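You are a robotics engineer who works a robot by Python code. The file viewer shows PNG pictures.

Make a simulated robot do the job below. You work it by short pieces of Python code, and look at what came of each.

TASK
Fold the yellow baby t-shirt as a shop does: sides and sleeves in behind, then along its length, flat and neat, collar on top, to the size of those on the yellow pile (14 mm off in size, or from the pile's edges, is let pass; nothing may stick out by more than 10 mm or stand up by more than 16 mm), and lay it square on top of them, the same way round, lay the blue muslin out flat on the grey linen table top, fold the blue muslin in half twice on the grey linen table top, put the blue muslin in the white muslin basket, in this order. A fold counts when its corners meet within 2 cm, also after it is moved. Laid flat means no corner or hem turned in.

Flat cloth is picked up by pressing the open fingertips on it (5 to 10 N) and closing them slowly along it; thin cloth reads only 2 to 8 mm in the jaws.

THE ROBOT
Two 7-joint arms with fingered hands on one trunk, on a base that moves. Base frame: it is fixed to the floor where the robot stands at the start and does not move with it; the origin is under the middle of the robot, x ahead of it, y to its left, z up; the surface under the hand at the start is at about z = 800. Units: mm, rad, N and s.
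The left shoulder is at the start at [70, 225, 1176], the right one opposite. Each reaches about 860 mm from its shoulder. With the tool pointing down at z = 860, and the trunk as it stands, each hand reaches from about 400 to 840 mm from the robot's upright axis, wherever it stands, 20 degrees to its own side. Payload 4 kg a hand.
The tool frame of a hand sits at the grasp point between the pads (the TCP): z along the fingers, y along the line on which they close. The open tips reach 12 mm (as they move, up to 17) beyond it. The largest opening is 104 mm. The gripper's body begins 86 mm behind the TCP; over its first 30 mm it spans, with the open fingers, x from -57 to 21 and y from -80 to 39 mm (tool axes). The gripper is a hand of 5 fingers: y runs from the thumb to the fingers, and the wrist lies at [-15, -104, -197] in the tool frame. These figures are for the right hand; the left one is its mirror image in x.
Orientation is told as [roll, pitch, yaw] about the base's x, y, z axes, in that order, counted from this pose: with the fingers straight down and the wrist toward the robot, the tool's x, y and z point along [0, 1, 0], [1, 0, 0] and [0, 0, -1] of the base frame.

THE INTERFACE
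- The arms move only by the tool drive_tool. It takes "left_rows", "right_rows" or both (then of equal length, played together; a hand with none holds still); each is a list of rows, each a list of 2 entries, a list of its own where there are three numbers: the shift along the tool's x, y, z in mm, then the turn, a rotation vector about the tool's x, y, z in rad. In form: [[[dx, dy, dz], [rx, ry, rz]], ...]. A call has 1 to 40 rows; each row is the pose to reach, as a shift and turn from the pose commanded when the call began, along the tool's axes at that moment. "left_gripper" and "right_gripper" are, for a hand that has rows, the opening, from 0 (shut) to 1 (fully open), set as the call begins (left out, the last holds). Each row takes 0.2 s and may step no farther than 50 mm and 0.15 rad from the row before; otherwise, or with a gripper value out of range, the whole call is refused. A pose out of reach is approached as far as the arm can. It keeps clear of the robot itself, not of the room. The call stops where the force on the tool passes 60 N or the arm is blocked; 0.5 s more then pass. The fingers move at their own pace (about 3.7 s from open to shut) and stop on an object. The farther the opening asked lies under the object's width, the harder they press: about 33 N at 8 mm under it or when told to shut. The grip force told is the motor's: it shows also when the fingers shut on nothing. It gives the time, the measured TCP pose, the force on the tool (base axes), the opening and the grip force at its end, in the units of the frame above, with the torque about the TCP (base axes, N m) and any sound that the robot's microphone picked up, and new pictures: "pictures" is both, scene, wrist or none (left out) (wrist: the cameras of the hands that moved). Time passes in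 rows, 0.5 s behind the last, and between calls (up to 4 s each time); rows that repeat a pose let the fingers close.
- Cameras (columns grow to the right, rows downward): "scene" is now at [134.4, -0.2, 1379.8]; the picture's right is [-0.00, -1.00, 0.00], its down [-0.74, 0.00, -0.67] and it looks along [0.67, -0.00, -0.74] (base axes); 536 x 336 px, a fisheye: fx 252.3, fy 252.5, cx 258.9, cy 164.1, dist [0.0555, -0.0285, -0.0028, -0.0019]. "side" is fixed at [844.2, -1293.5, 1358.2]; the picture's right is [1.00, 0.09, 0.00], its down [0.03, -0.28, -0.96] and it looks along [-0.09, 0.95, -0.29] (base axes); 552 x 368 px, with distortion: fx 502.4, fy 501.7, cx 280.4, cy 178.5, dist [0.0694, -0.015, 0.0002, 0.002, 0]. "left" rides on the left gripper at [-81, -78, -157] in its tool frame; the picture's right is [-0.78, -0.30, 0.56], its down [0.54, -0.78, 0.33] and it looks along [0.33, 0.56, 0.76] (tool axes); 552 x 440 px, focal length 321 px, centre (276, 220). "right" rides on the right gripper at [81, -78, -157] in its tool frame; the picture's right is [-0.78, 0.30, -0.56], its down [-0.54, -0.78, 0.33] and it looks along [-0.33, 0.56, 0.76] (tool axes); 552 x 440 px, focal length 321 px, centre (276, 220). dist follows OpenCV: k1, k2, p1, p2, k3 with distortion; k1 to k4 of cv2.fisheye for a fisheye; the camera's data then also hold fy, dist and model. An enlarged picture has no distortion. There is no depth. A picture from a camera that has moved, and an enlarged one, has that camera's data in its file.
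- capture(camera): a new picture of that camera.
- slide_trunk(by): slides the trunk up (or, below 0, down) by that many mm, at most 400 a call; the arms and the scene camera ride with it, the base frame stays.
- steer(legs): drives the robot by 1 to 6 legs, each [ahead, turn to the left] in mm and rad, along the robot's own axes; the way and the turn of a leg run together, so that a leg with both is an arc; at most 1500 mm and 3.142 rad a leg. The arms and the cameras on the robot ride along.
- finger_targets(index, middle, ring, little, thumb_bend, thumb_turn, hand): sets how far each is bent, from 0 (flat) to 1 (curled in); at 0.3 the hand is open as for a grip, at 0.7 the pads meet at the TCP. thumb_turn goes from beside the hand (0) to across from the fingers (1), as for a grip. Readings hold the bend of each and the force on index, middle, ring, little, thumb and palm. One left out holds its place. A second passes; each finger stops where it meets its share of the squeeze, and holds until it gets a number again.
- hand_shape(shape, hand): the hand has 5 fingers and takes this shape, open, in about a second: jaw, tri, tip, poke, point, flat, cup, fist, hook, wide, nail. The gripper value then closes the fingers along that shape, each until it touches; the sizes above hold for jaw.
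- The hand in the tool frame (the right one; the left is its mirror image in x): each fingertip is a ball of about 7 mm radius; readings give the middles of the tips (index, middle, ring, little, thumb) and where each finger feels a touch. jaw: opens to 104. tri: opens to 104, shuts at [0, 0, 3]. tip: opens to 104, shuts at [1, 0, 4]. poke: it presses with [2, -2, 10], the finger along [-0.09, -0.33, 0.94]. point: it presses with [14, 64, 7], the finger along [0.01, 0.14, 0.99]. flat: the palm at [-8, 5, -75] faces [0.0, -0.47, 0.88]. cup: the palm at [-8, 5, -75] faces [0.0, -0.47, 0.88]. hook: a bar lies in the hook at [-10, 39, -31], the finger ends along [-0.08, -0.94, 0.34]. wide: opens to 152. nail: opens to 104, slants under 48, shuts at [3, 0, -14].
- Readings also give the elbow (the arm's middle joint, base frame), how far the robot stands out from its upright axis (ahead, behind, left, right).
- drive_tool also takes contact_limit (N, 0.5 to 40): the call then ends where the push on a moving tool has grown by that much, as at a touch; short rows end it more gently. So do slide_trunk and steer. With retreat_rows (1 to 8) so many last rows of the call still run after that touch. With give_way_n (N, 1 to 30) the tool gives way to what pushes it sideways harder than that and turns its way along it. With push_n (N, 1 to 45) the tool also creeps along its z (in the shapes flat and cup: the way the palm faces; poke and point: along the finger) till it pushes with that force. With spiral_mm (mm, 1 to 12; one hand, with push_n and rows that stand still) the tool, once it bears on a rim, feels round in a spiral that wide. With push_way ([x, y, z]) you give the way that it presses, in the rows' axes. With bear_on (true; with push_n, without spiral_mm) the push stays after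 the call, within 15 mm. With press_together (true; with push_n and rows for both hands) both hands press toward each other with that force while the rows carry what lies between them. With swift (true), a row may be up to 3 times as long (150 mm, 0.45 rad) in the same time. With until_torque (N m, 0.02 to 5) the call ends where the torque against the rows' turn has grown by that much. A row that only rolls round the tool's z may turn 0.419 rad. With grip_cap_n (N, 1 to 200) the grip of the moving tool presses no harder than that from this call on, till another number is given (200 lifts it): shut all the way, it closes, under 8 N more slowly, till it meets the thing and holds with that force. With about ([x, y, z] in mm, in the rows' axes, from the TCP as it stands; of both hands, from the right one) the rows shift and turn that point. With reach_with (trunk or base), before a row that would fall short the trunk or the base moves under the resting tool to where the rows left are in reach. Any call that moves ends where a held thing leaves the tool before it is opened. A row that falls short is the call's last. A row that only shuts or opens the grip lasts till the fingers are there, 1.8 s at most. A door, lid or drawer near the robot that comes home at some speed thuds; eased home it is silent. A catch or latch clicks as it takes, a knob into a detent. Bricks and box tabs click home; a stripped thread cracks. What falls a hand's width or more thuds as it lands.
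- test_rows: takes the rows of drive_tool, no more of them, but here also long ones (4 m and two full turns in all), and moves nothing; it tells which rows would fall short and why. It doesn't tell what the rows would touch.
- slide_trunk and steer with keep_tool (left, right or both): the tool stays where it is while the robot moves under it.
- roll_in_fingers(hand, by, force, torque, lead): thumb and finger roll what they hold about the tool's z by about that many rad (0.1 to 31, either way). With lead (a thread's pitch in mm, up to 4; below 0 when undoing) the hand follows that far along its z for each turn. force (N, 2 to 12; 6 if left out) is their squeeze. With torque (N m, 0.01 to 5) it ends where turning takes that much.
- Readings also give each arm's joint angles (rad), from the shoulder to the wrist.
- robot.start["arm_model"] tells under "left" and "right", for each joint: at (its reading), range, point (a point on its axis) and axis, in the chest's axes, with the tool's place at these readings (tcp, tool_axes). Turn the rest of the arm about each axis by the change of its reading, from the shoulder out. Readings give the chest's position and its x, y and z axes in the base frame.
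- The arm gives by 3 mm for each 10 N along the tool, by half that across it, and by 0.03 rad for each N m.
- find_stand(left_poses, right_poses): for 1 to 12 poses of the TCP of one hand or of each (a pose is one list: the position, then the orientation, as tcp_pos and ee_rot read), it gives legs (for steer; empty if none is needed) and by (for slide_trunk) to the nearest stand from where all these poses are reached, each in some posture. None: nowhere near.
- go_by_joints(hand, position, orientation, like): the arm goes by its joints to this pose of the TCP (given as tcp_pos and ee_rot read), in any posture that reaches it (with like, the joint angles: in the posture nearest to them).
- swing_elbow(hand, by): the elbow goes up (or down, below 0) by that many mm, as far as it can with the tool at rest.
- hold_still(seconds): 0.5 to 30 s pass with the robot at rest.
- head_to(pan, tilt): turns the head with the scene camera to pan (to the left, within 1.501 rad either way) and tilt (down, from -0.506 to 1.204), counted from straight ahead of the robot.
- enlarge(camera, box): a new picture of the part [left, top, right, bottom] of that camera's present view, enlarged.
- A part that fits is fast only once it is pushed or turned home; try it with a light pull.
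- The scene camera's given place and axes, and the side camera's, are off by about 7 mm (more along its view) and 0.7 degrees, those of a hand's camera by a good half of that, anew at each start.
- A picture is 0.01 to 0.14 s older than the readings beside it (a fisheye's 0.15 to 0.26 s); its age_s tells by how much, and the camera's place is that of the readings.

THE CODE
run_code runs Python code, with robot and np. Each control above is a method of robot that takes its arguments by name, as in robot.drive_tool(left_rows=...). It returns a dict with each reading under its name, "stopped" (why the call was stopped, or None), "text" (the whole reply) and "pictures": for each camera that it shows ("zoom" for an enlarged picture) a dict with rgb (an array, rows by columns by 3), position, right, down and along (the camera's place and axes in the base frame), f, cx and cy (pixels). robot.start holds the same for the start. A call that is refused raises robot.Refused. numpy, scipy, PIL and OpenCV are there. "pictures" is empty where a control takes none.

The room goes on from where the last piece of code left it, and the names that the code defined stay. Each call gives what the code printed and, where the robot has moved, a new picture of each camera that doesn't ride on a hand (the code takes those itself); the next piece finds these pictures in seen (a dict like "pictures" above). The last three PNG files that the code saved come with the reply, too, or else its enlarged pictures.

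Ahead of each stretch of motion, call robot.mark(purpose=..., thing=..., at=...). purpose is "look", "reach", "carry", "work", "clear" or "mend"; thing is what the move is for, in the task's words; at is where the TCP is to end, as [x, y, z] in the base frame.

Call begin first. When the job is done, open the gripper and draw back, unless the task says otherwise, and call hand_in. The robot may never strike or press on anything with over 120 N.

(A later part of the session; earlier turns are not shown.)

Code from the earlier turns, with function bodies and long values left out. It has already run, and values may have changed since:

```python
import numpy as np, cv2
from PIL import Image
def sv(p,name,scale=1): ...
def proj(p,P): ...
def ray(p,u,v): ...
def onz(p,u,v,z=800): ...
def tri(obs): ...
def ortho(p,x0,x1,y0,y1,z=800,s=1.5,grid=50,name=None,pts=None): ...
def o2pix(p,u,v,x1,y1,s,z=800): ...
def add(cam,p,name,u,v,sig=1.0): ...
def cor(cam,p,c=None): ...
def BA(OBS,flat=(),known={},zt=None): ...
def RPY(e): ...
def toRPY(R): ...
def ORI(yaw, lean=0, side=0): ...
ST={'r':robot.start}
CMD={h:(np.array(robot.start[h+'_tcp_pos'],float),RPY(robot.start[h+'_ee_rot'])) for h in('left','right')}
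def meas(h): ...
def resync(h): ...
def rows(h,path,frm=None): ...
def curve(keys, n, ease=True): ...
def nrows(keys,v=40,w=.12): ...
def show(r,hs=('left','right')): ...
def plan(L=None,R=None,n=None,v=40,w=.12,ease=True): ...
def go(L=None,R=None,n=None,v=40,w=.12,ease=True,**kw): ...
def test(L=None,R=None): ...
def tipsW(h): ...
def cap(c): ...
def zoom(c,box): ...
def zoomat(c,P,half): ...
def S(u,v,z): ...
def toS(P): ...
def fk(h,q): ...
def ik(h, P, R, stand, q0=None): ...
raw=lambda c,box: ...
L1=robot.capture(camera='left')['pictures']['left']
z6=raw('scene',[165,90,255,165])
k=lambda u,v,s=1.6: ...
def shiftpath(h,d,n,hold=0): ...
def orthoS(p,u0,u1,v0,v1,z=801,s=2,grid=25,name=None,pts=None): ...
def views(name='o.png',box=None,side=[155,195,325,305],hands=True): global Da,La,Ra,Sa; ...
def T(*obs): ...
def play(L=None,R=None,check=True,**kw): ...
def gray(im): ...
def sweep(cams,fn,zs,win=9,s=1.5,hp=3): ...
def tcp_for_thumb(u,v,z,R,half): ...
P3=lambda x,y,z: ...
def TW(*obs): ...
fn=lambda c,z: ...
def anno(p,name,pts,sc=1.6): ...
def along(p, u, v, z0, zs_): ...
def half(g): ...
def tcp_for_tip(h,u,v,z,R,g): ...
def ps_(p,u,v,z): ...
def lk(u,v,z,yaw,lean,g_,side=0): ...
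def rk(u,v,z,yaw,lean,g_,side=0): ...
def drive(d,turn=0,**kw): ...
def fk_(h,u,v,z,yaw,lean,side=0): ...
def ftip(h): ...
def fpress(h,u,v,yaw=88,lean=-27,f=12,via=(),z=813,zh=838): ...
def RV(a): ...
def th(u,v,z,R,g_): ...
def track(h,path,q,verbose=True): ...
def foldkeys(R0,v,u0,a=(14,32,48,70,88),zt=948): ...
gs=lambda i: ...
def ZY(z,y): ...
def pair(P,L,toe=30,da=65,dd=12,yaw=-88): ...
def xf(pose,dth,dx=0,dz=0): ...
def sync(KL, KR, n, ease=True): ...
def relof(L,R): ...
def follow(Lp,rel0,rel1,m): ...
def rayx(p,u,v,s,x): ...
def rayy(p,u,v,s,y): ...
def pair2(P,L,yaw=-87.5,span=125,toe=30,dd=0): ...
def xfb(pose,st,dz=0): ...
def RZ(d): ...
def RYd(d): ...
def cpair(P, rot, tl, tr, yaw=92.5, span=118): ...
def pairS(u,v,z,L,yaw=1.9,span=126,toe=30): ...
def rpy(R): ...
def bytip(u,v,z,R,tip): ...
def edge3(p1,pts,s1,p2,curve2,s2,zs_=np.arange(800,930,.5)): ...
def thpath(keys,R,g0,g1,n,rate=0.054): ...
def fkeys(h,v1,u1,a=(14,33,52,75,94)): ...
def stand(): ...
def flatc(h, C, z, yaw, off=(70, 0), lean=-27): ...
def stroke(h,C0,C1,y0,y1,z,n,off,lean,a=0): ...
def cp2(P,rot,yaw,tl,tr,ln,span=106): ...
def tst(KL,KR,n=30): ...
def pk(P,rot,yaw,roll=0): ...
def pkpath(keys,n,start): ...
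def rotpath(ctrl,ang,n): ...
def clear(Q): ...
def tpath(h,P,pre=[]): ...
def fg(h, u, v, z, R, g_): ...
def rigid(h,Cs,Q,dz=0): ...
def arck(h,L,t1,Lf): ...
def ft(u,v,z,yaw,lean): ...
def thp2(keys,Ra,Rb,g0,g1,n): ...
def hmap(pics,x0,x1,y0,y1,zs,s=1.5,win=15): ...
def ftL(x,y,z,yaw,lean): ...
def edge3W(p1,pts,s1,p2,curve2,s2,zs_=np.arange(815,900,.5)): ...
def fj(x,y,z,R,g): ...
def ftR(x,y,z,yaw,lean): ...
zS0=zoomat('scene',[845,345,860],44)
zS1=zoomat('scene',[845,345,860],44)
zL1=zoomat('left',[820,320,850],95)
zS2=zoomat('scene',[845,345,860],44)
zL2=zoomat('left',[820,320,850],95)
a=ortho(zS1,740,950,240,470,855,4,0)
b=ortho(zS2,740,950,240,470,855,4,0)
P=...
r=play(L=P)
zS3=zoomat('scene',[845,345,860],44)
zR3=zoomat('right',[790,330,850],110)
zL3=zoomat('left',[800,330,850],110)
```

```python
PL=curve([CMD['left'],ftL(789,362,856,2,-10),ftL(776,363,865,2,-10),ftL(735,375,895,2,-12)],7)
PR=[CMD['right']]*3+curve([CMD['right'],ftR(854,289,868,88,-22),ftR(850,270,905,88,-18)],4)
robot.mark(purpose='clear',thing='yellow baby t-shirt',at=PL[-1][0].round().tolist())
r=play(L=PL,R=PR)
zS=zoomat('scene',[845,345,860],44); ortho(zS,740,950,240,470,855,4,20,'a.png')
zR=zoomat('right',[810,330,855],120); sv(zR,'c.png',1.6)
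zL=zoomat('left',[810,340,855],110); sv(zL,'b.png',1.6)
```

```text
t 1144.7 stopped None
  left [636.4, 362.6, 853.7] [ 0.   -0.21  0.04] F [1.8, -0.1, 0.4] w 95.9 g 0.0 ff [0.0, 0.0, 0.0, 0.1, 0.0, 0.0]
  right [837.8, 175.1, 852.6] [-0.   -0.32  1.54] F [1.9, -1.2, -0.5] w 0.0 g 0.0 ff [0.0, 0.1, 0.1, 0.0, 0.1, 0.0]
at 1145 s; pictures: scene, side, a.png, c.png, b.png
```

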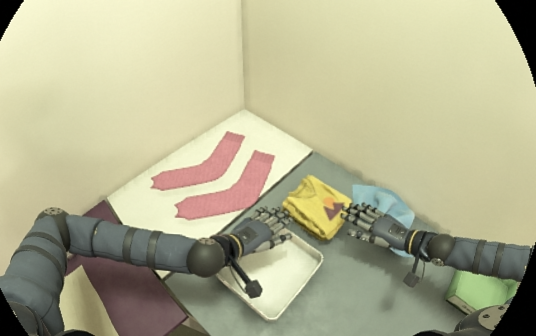

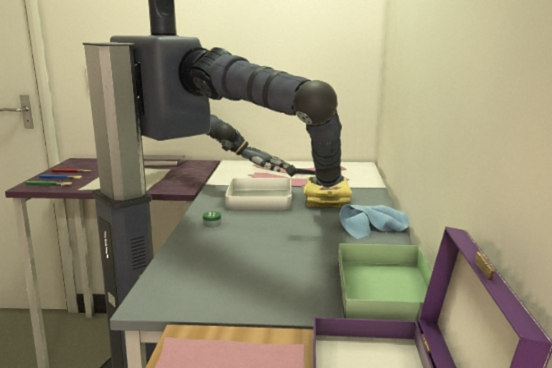

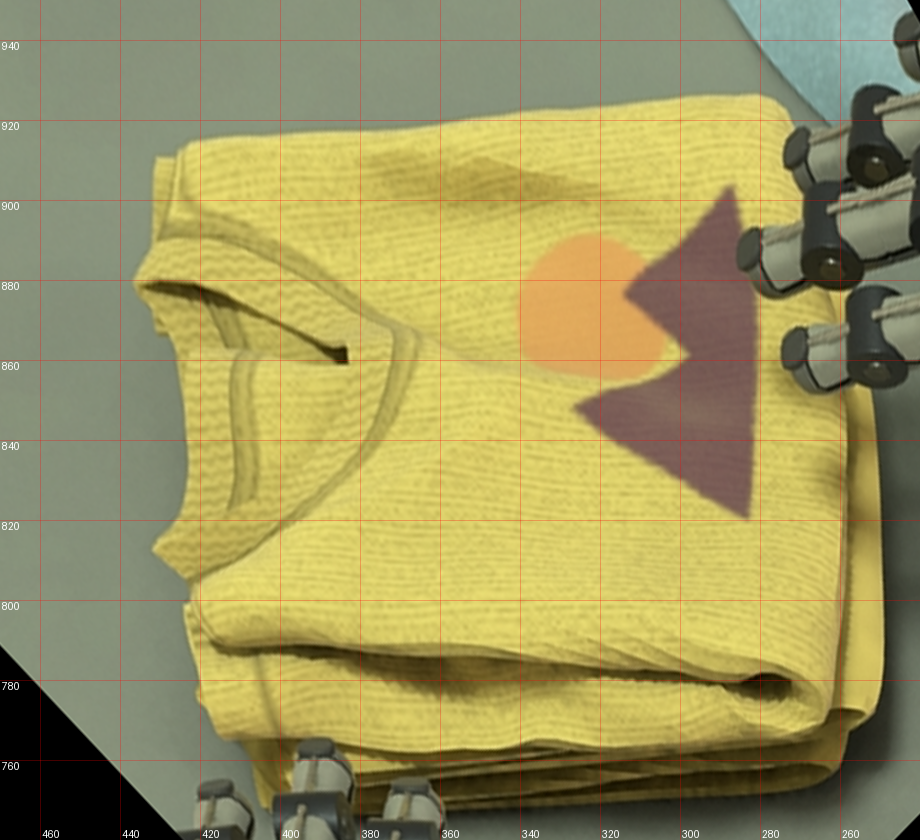

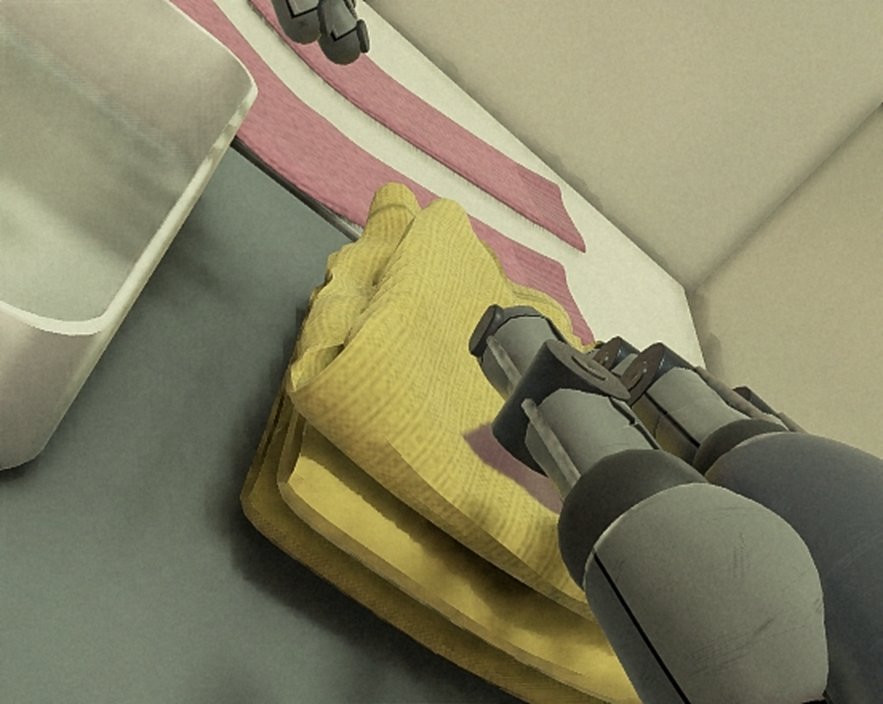

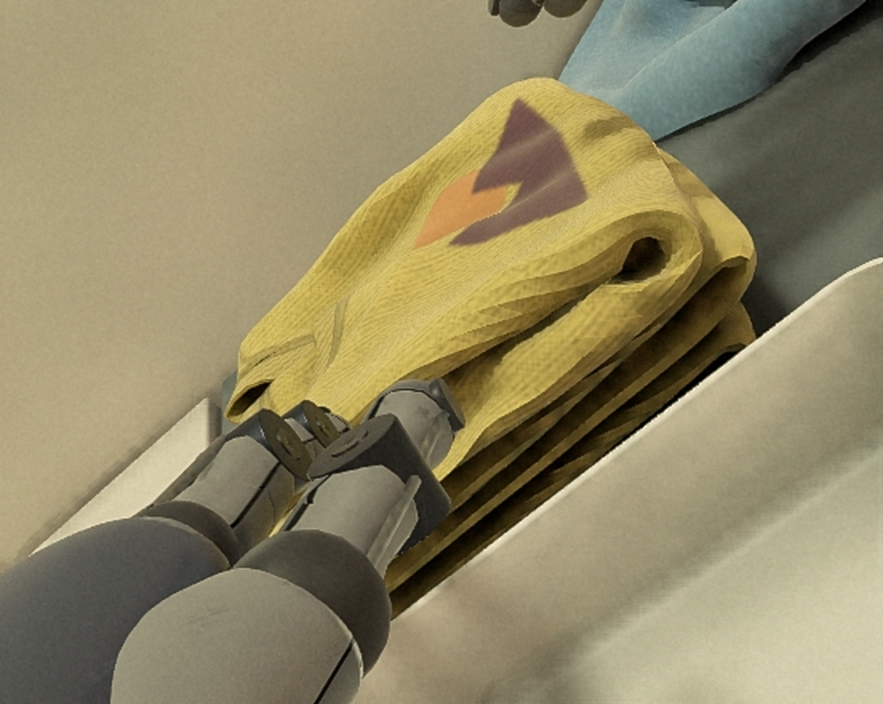

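```python
zS=zoomat('scene',[830,360,860],36); sv(zS,'a.png',1.6)
zR=zoomat('right',[795,370,865],55); sv(zR,'b.png',1.6)
z4=zoomat('side',[850,350,860],30); sv(z4,'c.png',1.6)
print(zR['position'])
for z_ in (860,870,880):
    print(z_,[((proj(z4,[x,y,z_])+.5)*1.6).round(0) for x,y in ((790,300),(790,350),(790,410),(915,290),(910,360))], [((proj(zR,[x,y,z_])+.5)*1.6).round(0) for x,y in ((790,300),(790,350),(790,410))])
```

```text
[753.08081165  52.15940604 977.57744817]
860 [array([260., 335.]), array([266., 292.]), array([272., 243.]), array([637., 356.]), array([616., 294.])] [array([328., 555.]), array([379., 408.]), array([426., 272.])]
870 [array([261., 306.]), array([266., 264.]), array([273., 216.]), array([638., 327.]), array([617., 266.])] [array([374., 498.]), array([420., 355.]), array([462., 224.])]
880 [array([261., 278.]), array([267., 236.]), array([273., 189.]), array([640., 298.]), array([618., 238.])] [array([421., 438.]), array([462., 300.]), array([499., 175.])]
at 1145 s; pictures: a.png, b.png, c.png
```

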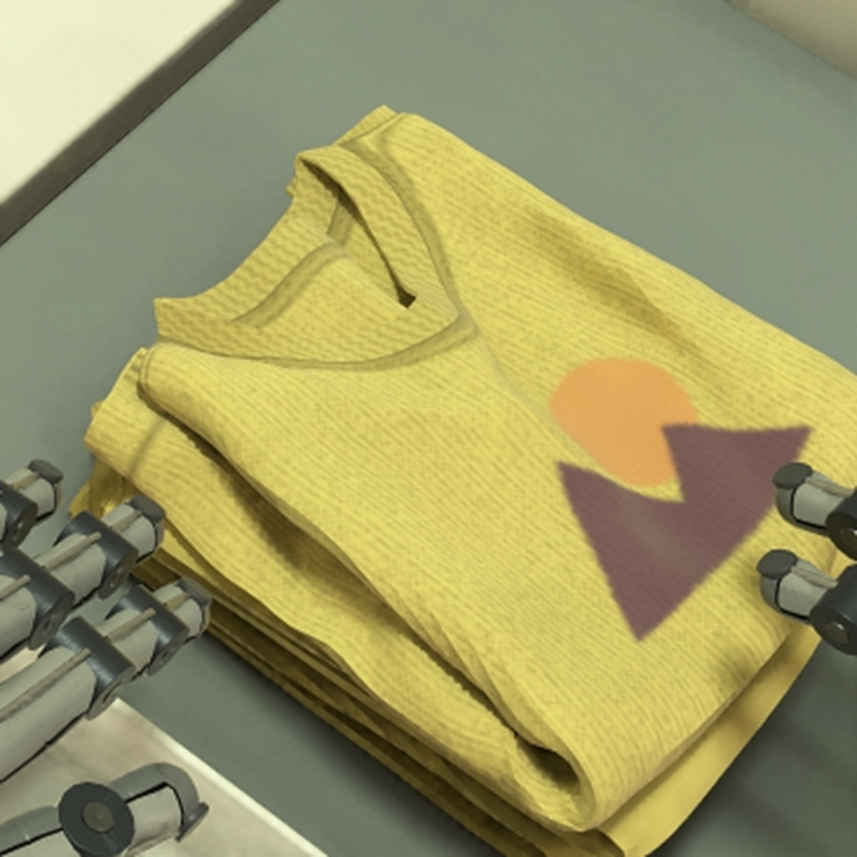

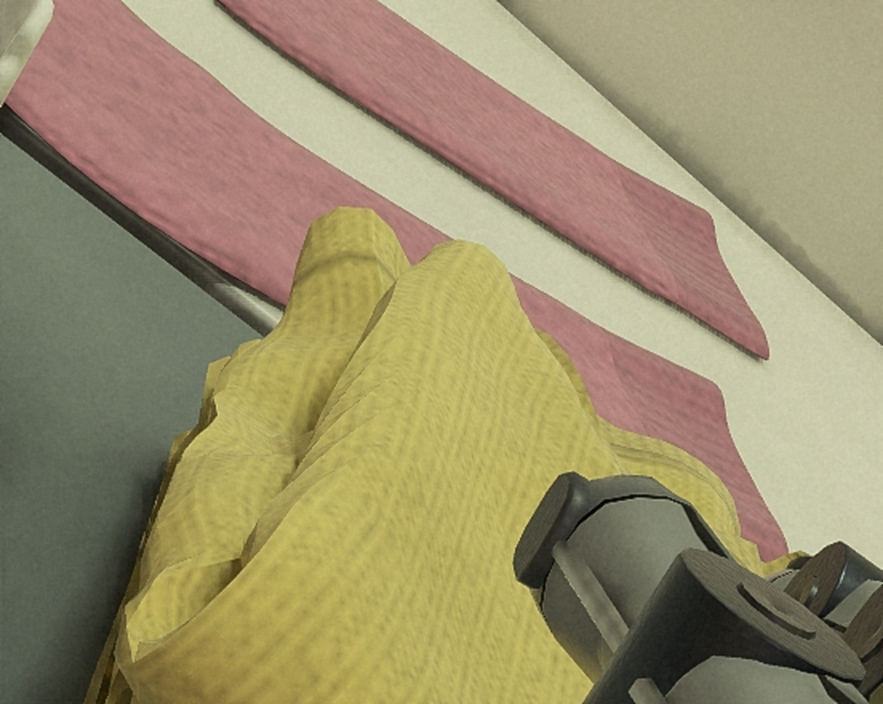

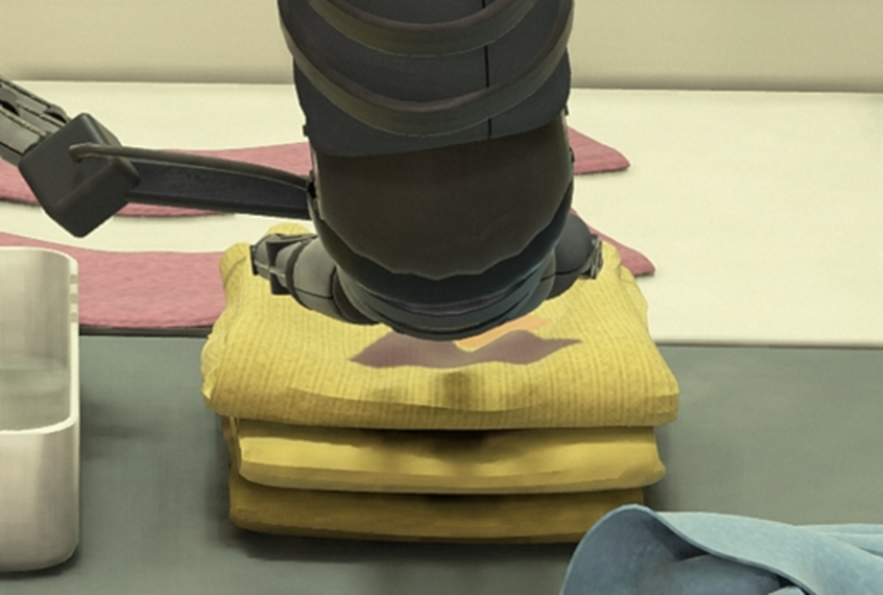

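```python
mS=zoomat('scene',[975,170,820],62); sv(mS,'a.png',1.6)
m4=zoomat('side',[975,170,825],48); sv(m4,'b.png',1.8)
mL=zoomat('left',[975,190,825],110); sv(mL,'c.png',1.6)
G=globals(); L=[]
for n_,v in list(G.items()):
    if isinstance(v,dict) and 'rgb' in v and 'position' in v:
        try:
            q=proj(v,np.array([980,150,820.])); H,W=v['rgb'].shape[:2]
            if 0<q[0]<W and 0<q[1]<H:
                d=np.linalg.norm(v['position']-[980,150,820]); L.append((n_,round(float(v['f']/d),2),v['position'].round(0).tolist()))
        except Exception as e: pass
print(L)
```

```text
[('s2', 2.01, [844.0, -1294.0, 1358.0]), ('L0', 0.48, [484.0, 157.0, 1264.0]), ('S0', 0.25, [134.0, -0.0, 1380.0]), ('D0', 0.32, [844.0, -1294.0, 1358.0]), ('S1', 0.28, [303.0, -2.0, 1380.0]), ('L1', 0.58, [650.0, 158.0, 1264.0]), ('R1', 0.53, [604.0, -98.0, 1232.0]), ('z6', 1.57, [301.0, 0.0, 1380.0]), ('s4', 1.86, [844.0, -1294.0, 1358.0]), ('R2', 0.5, [636.0, -363.0, 998.0]), ('La', 0.56, [500.0, 142.0, 1140.0]), ('s2c', 2.01, [844.0, -1296.0, 1360.0]), ('pr', 0.67, [710.0, 455.0, 1070.0]), ('pR', 0.67, [710.0, 455.0, 1070.0]), ('za', 1.31, [393.0, -1.0, 1464.0]), ('p_', 0.49, [229.0, -16.0, 1462.0]), ('zl2', 0.56, [150.0, -21.0, 809.0]), ('p0_', 0.25, [133.0, -2.0, 1384.0]), ('zr2', 0.54, [162.0, -143.0, 815.0]), ('zr3', 1.48, [157.0, -119.0, 813.0]), ('zl3', 1.29, [146.0, 10.0, 812.0]), ('zs0', 1.68, [844.0, -1296.0, 1360.0]), ('mS', 0.9, [442.0, 186.0, 1463.0]), ('m4', 1.26, [844.0, -1296.0, 1360.0])]
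at 1145 s; pictures: a.png, b.png, c.png
```

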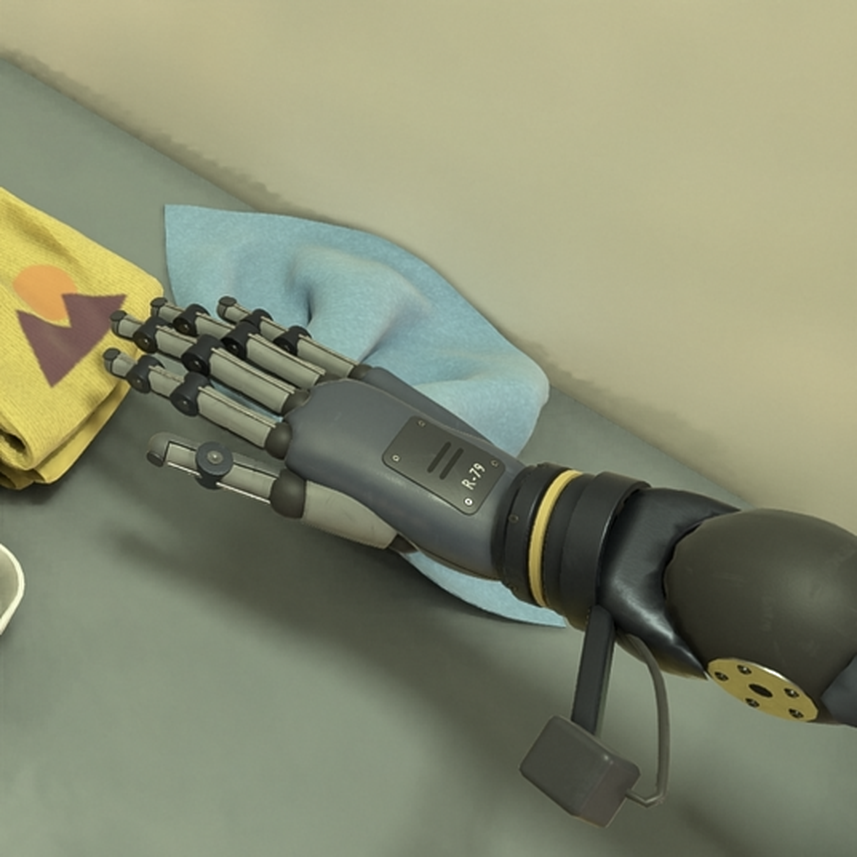

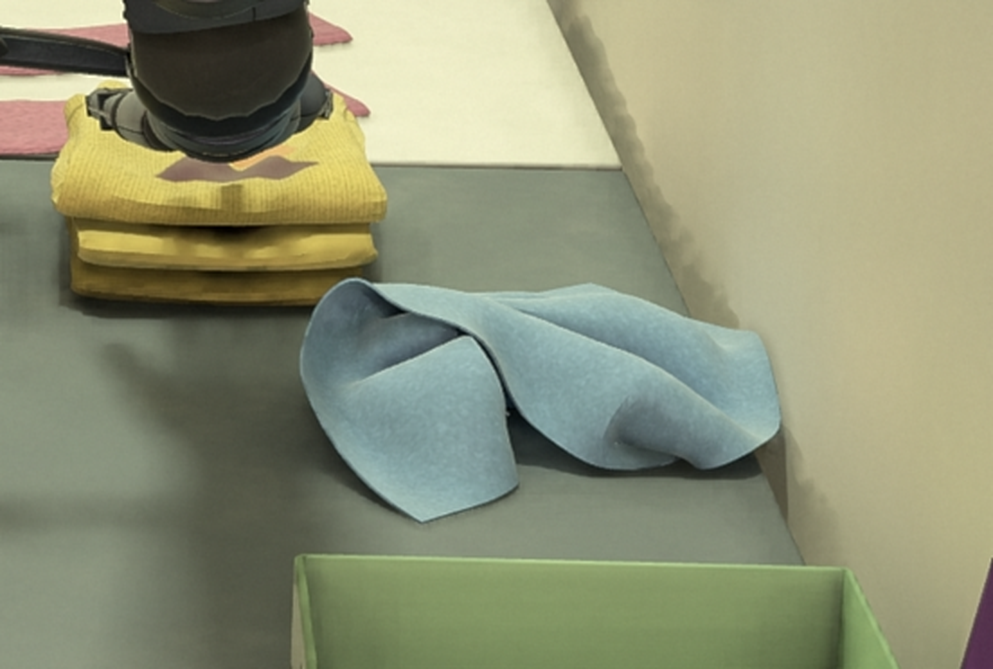

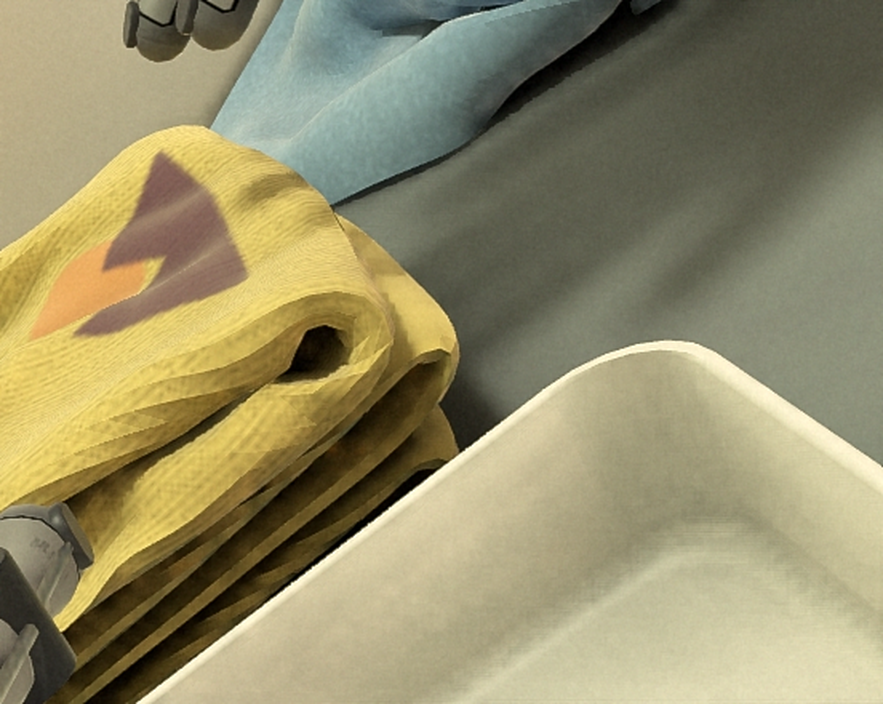

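```python
sv(z6,'a.png',1.6); 
ortho(L1,860,1090,-20,340,815,2.6,20,'b.png');
ortho(z6,860,1090,-20,340,815,2.6,20,'c.png');
```

```text
at 1145 s; pictures: a.png, b.png, c.png
```

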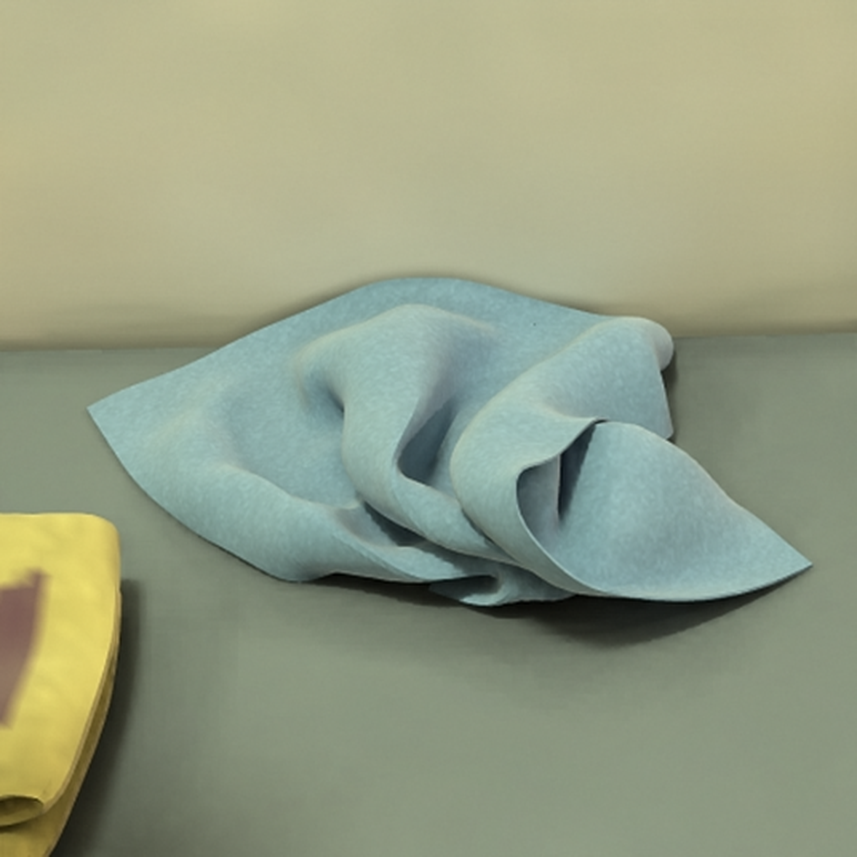

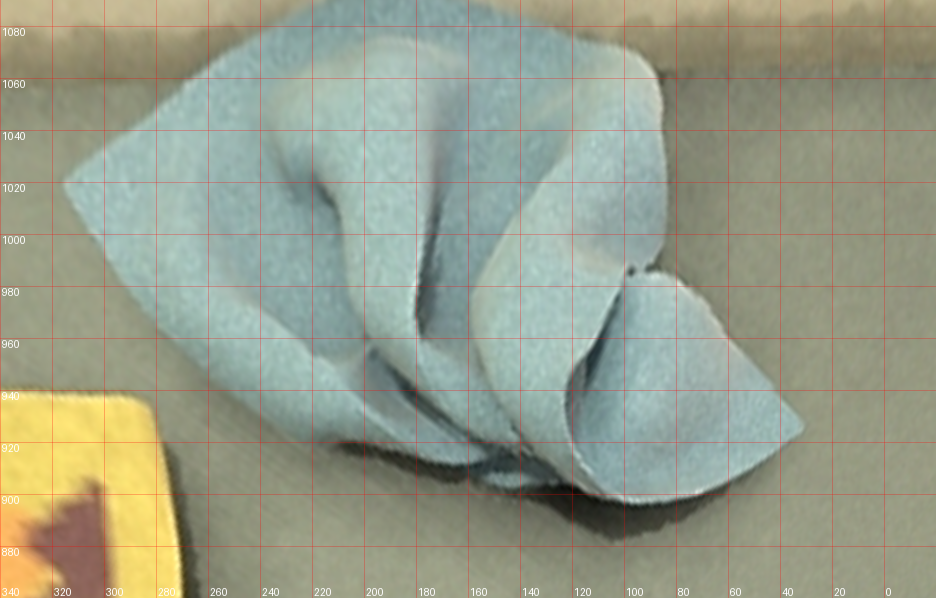

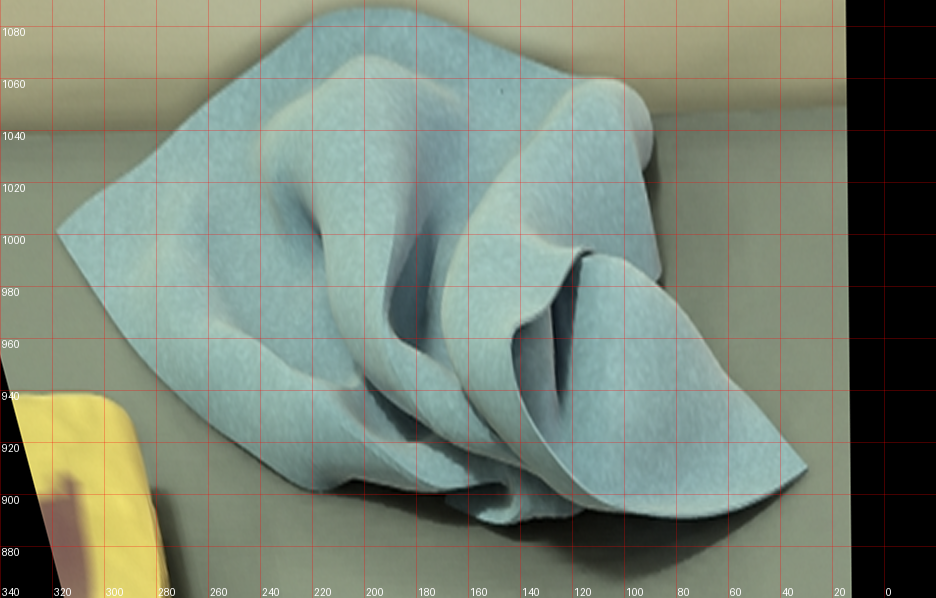

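```python
m5=zoomat('side',[930,60,820],24); sv(m5,'a.png',1.6)
m6=zoomat('scene',[925,50,810],20); sv(m6,'b.png',1.6)
print(ST['r']['text'][:2500])
```

```text
time: 1144.7
left_tcp_pos: [636.4, 362.6, 853.7]
left_ee_rot: [0.0, -0.213, 0.037]
left_ft_force: [1.8, -0.1, 0.4]
left_moment: [0.24, 0.12, 0.27]
left_gripper_width: 95.9
left_grasp_force: 0.0
left_shape: flat
left_bend: [0.0, 0.0, 0.0, 0.0, 0.7, 0.0]
left_finger forces: [0.0, 0.0, 0.0, 0.1, 0.0, 0.0]
left_fingertips: [[-11.0, 95.9, -24.8], [9.7, 107.0, -18.5], [32.5, 99.0, -24.0], [54.5, 75.8, -36.6], [-40.3, 55.0, -46.2]]
left_joint angles: [0.949, 0.6, -1.749, 2.103, 0.066, -0.925, 1.173]
left_elbow: [271.0, 581.0, 1087.1]
right_tcp_pos: [837.8, 175.1, 852.6]
right_ee_rot: [-0.003, -0.316, 1.539]
right_ft_force: [1.9, -1.2, -0.5]
right_moment: [0.18, 0.13, 0.19]
right_gripper_width: 0.0
right_grasp_force: 0.0
right_shape: flat
right_bend: [0.0, 0.0, 0.0, 0.0, 0.32, 0.0]
right_finger forces: [0.0, 0.1, 0.1, 0.0, 0.1, 0.0]
right_fingertips: [[12.5, 95.5, -24.0], [-10.0, 106.5, -19.9], [-33.4, 98.2, -24.3], [-55.4, 76.1, -36.5], [41.4, 57.2, -46.8]]
right_joint angles: [0.6, 1.473, -1.438, 1.998, 0.845, 0.086, 0.194]
right_elbow: [817.0, -217.0, 1213.0]
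left joints allow a turn about the tool's z of: [1.222, -1.745]
right joints allow a turn about the tool's z of: [0.0, 0.0]
trunk travel left (down, up): [-749.0, 191.0]
robot x, y, heading: [351.6, 92.9, 0.806]
stands out: [500.0, 270.0, 460.0, 620.0]
chest position: [348.7, 92.1, 1254.5]
chest axes: [[0.6931, 0.7208, 0.0002], [-0.7208, 0.6931, -0.0001], [-0.0002, 0.0, 1.0]]
head pan, tilt: [-0.002, 0.84]
at 1145 s; pictures: a.png, b.png
```

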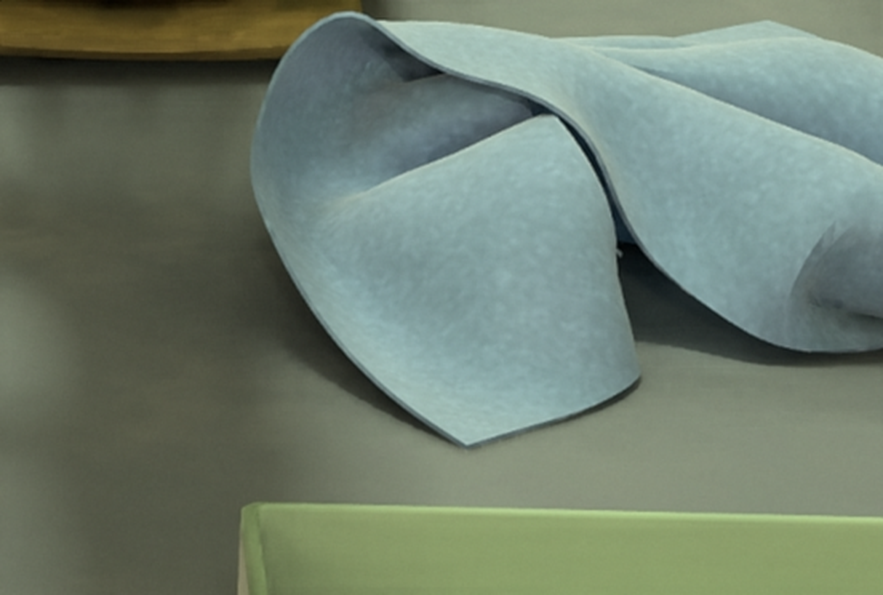

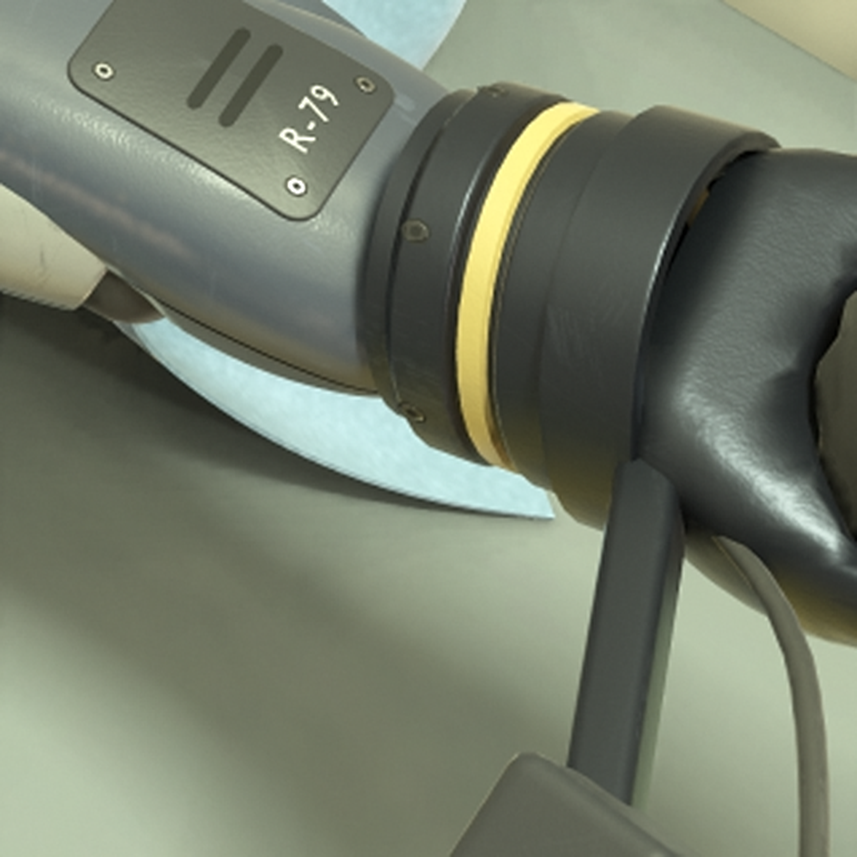

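```python
print(TW((m5,467,446,1.6),(m6,553,517,1.6)))
edge3W(m5,[(467,446),(430,420),(400,400),(370,375),(340,345),(310,305),(280,258),(255,195)],1.6,m6,[(553,518),(480,513),(420,503),(360,485),(300,462),(240,428),(180,385),(115,322)],1.6,np.arange(795,870,.5))
print(onz(m5,*k(640,378),803))
```

```text
(array([933.6,  18. , 799.4]), array([0.9, 0.9]))
(467, 446) [934.  18. 800.] 6.1
(430, 420) [926.  22. 804.] 0.2
(400, 400) [919.  29. 806.] 0.2
(370, 375) [913.  35. 809.] 0.7
(340, 345) [906.  40. 814.] 0.6
(310, 305) [899.  45. 822.] 0.2
(280, 258) [892.  47. 832.] 0.4
(255, 195) [885.  42. 849.] 0.5
[975.3495055  54.4524724 803.       ]
at 1145 s; pictures: none, as the robot has not moved
```

```python
def thW(x,y,z,R,g): return (np.array([x,y,z],float)-R@np.array([0,-half(g),2.]),R)
def RB_(a,l,z):
    x,y,h=ST['r']['robot x, y, heading']; return np.array([x+a*np.cos(h)-l*np.sin(h),y+a*np.sin(h)+l*np.cos(h),z])
Rm=ORI(52,-45); gm=.3
KR=[(np.array([845,90,900.]),ORI(72,-28)),thW(868,2,835,Rm,gm),thW(884,19,812,Rm,gm)]
KL=[(np.array([610,385,920.]),ORI(5,-20)),(RB_(440,150,985),ORI(12,-35)),(RB_(430,220,1000),ORI(16,-45))]
print(tst(KL,KR,18))
PP=sync(KL,KR,18)
print(tpath('right',[thW(903,40,810,Rm,gm),thW(918,44,810,Rm,gm)],PP['R']))
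```

```text
['every row is in reach']
['every row is in reach']
at 1145 s; pictures: scene, side
```

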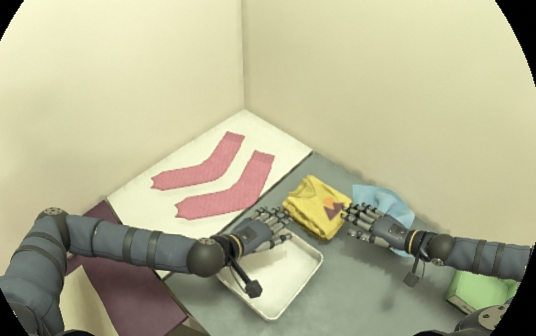

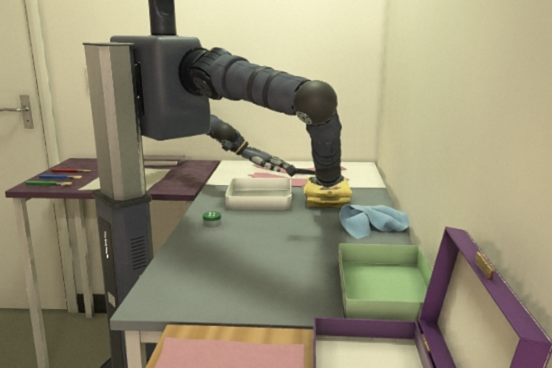

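```python
KR=[(np.array([845,90,905.]),ORI(72,-28)),thW(872,-2,838,Rm,gm),thW(888,16,812,Rm,gm)]
robot.mark(purpose='reach',thing='blue muslin',at=KR[-1][0].round().tolist())
ST['r']=robot.hand_shape(shape='jaw',hand='right'); ST['r']=robot.hand_shape(shape='jaw',hand='left')
PP=sync(KL,KR,18)
r=play(**PP,rg=gm,lg=.55); print(tipsW('right').round(0), r['right_elbow'])
m5=zoomat('side',[915,45,820],24); sv(m5,'a.png',1.6)
mR=zoomat('right',[915,45,815],80); sv(mR,'b.png',1.6)
zS=zoomat('scene',[845,345,860],44); sv(zS,'c.png',1.6)
```

```text
t 1151.2 stopped None
  left [490.8, 556.4, 999.9] [-0.   -0.79  0.28] F [-0.4, -1.9, 2.1] w 57.0 g 0.0 ff [0.0, 0.1, 0.0, 0.1, 0.0, 0.0]
  right [898.9, 27.0, 829.4] [-0.   -0.78  0.91] F [0.1, -1.0, -1.0] w 30.8 g 0.0 ff [0.1, 0.0, 0.0, 0.0, 0.1, 0.0]
[[906.  46. 843.]
 [920.  35. 842.]
 [931.  22. 845.]
 [938.   8. 855.]
 [890.  15. 810.]] [803.0, -229.0, 1195.0]
at 1151 s; pictures: scene, side, a.png, b.png, c.png
```

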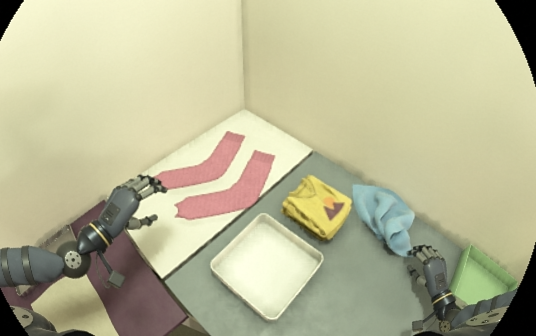

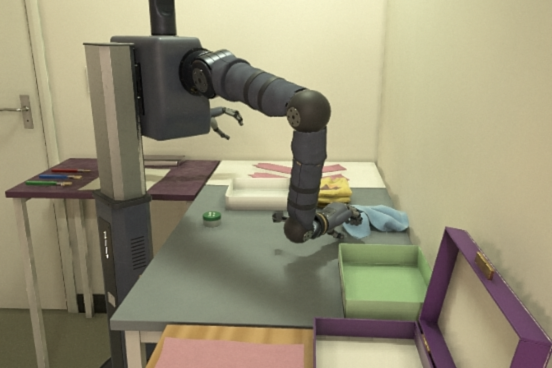

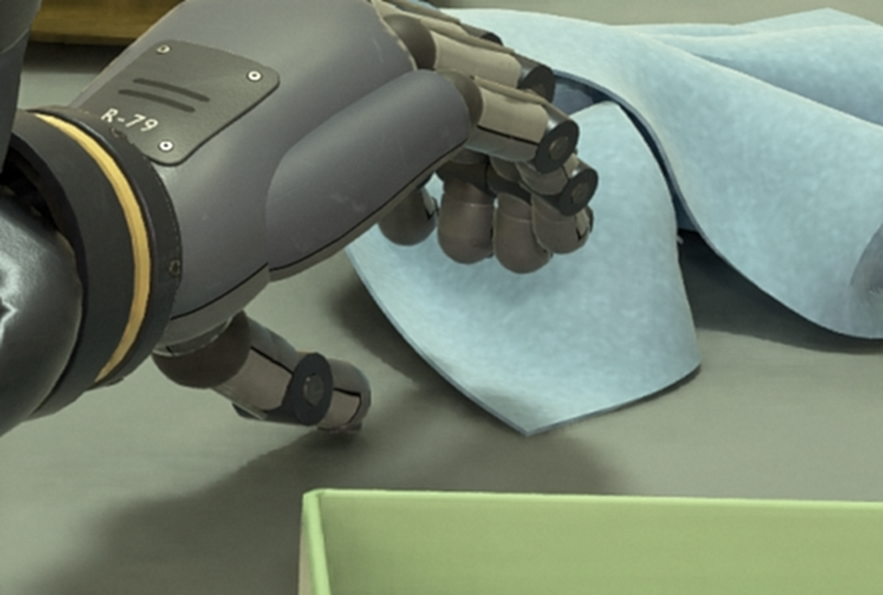

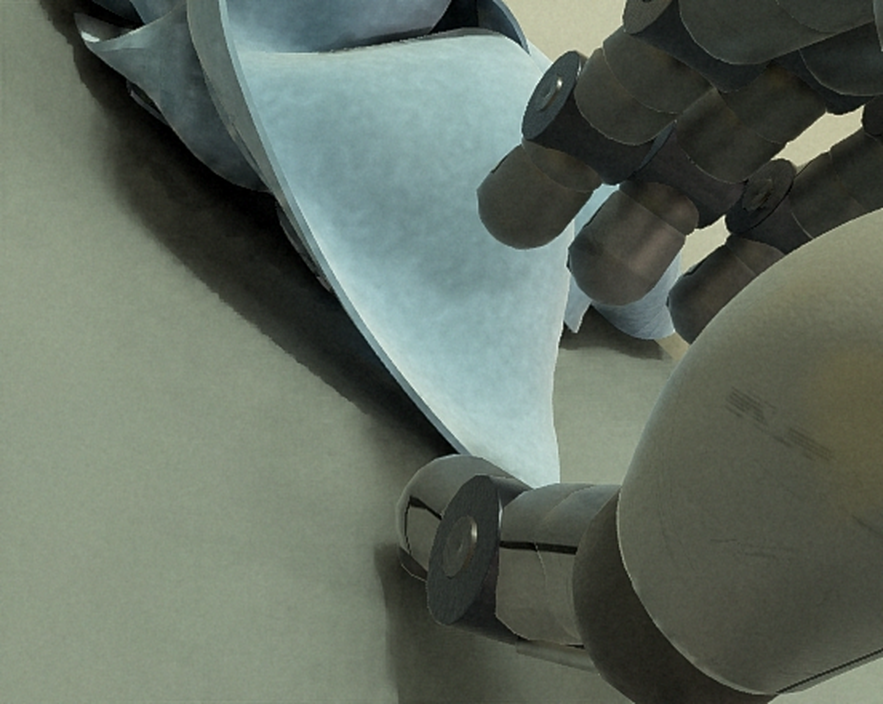

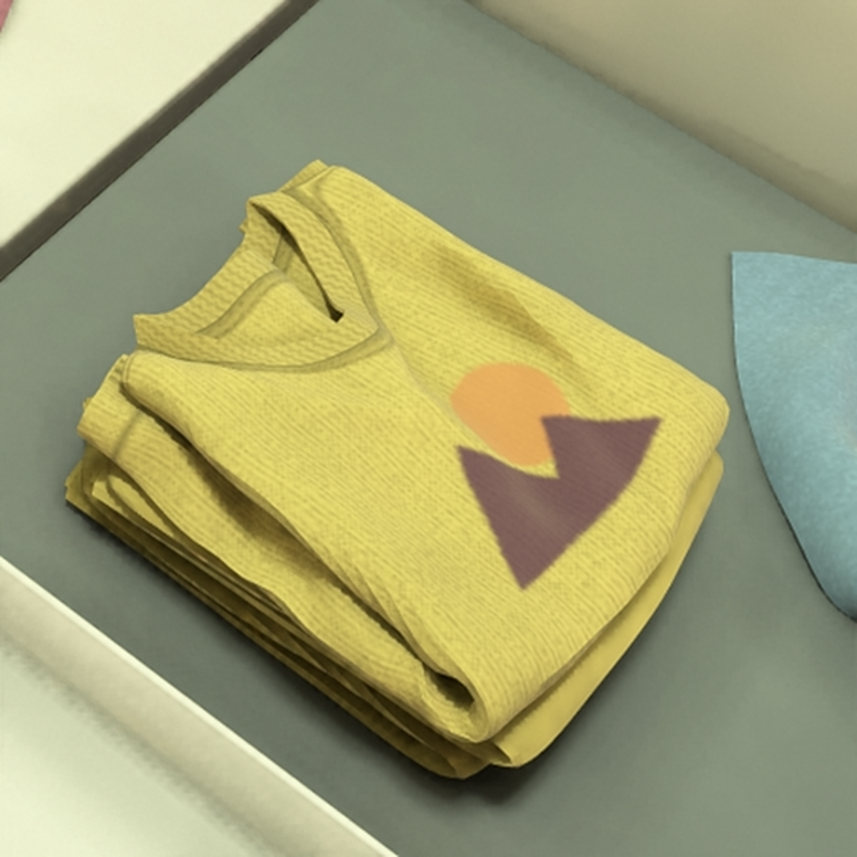

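```python
edge3W(m5,[(490,408),(460,385),(430,360),(400,330),(370,290),(348,250)],1.6,mR,[(520,505),(465,455),(420,402),(380,352),(335,290),(300,232),(270,175),(240,110),(222,40)],1.6,np.arange(795,870,.5))
T_=tipsW('right')[4]; print(T_, (proj(m5,T_)+.5)*1.6, (proj(mR,T_)+.5)*1.6)
```

```text
(490, 408) [926.  24. 803.] 4.2
(460, 385) [919.  31. 806.] 0.4
(430, 360) [913.  39. 808.] 0.3
(400, 330) [906.  49. 811.] 0.7
(370, 290) [899.  62. 816.] 0.4
(348, 250) [894.  74. 820.] 0.5
[889.65143355  15.43776288 810.25767278] [331.32330049 387.85747765] [447.75628011 521.73700048]
at 1151 s; pictures: none, as the robot has not moved
```

```python
K=[thW(879,42,811,Rm,gm),thW(888,63,811,Rm,gm),thW(902,70,811,Rm,gm),thW(913,59,811,Rm,gm),thW(921,48,811,Rm,gm)]
P=curve([CMD['right']]+K,12)
robot.mark(purpose='reach',thing='blue muslin',at=P[-1][0].round().tolist())
r=play(R=P); print(tipsW('right').round(0))
m5=zoomat('side',[925,55,820],24); sv(m5,'a.png',1.6)
mR=zoomat('right',[920,50,815],80); sv(mR,'b.png',1.6)
mS=zoomat('scene',[930,70,815],34); sv(mS,'c.png',1.6)
```

```text
t 1154.0 stopped None
  right [931.5, 58.6, 828.5] [-0.   -0.78  0.91] F [0.4, -1.7, 0.0] w 30.8 g 0.2 ff [0.0, 0.0, 0.0, 0.0, 0.0, 0.0]
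[[938.  77. 842.]
 [952.  67. 842.]
 [963.  54. 845.]
 [970.  40. 854.]
 [922.  47. 809.]]
at 1154 s; pictures: scene, side, a.png, b.png, c.png
```

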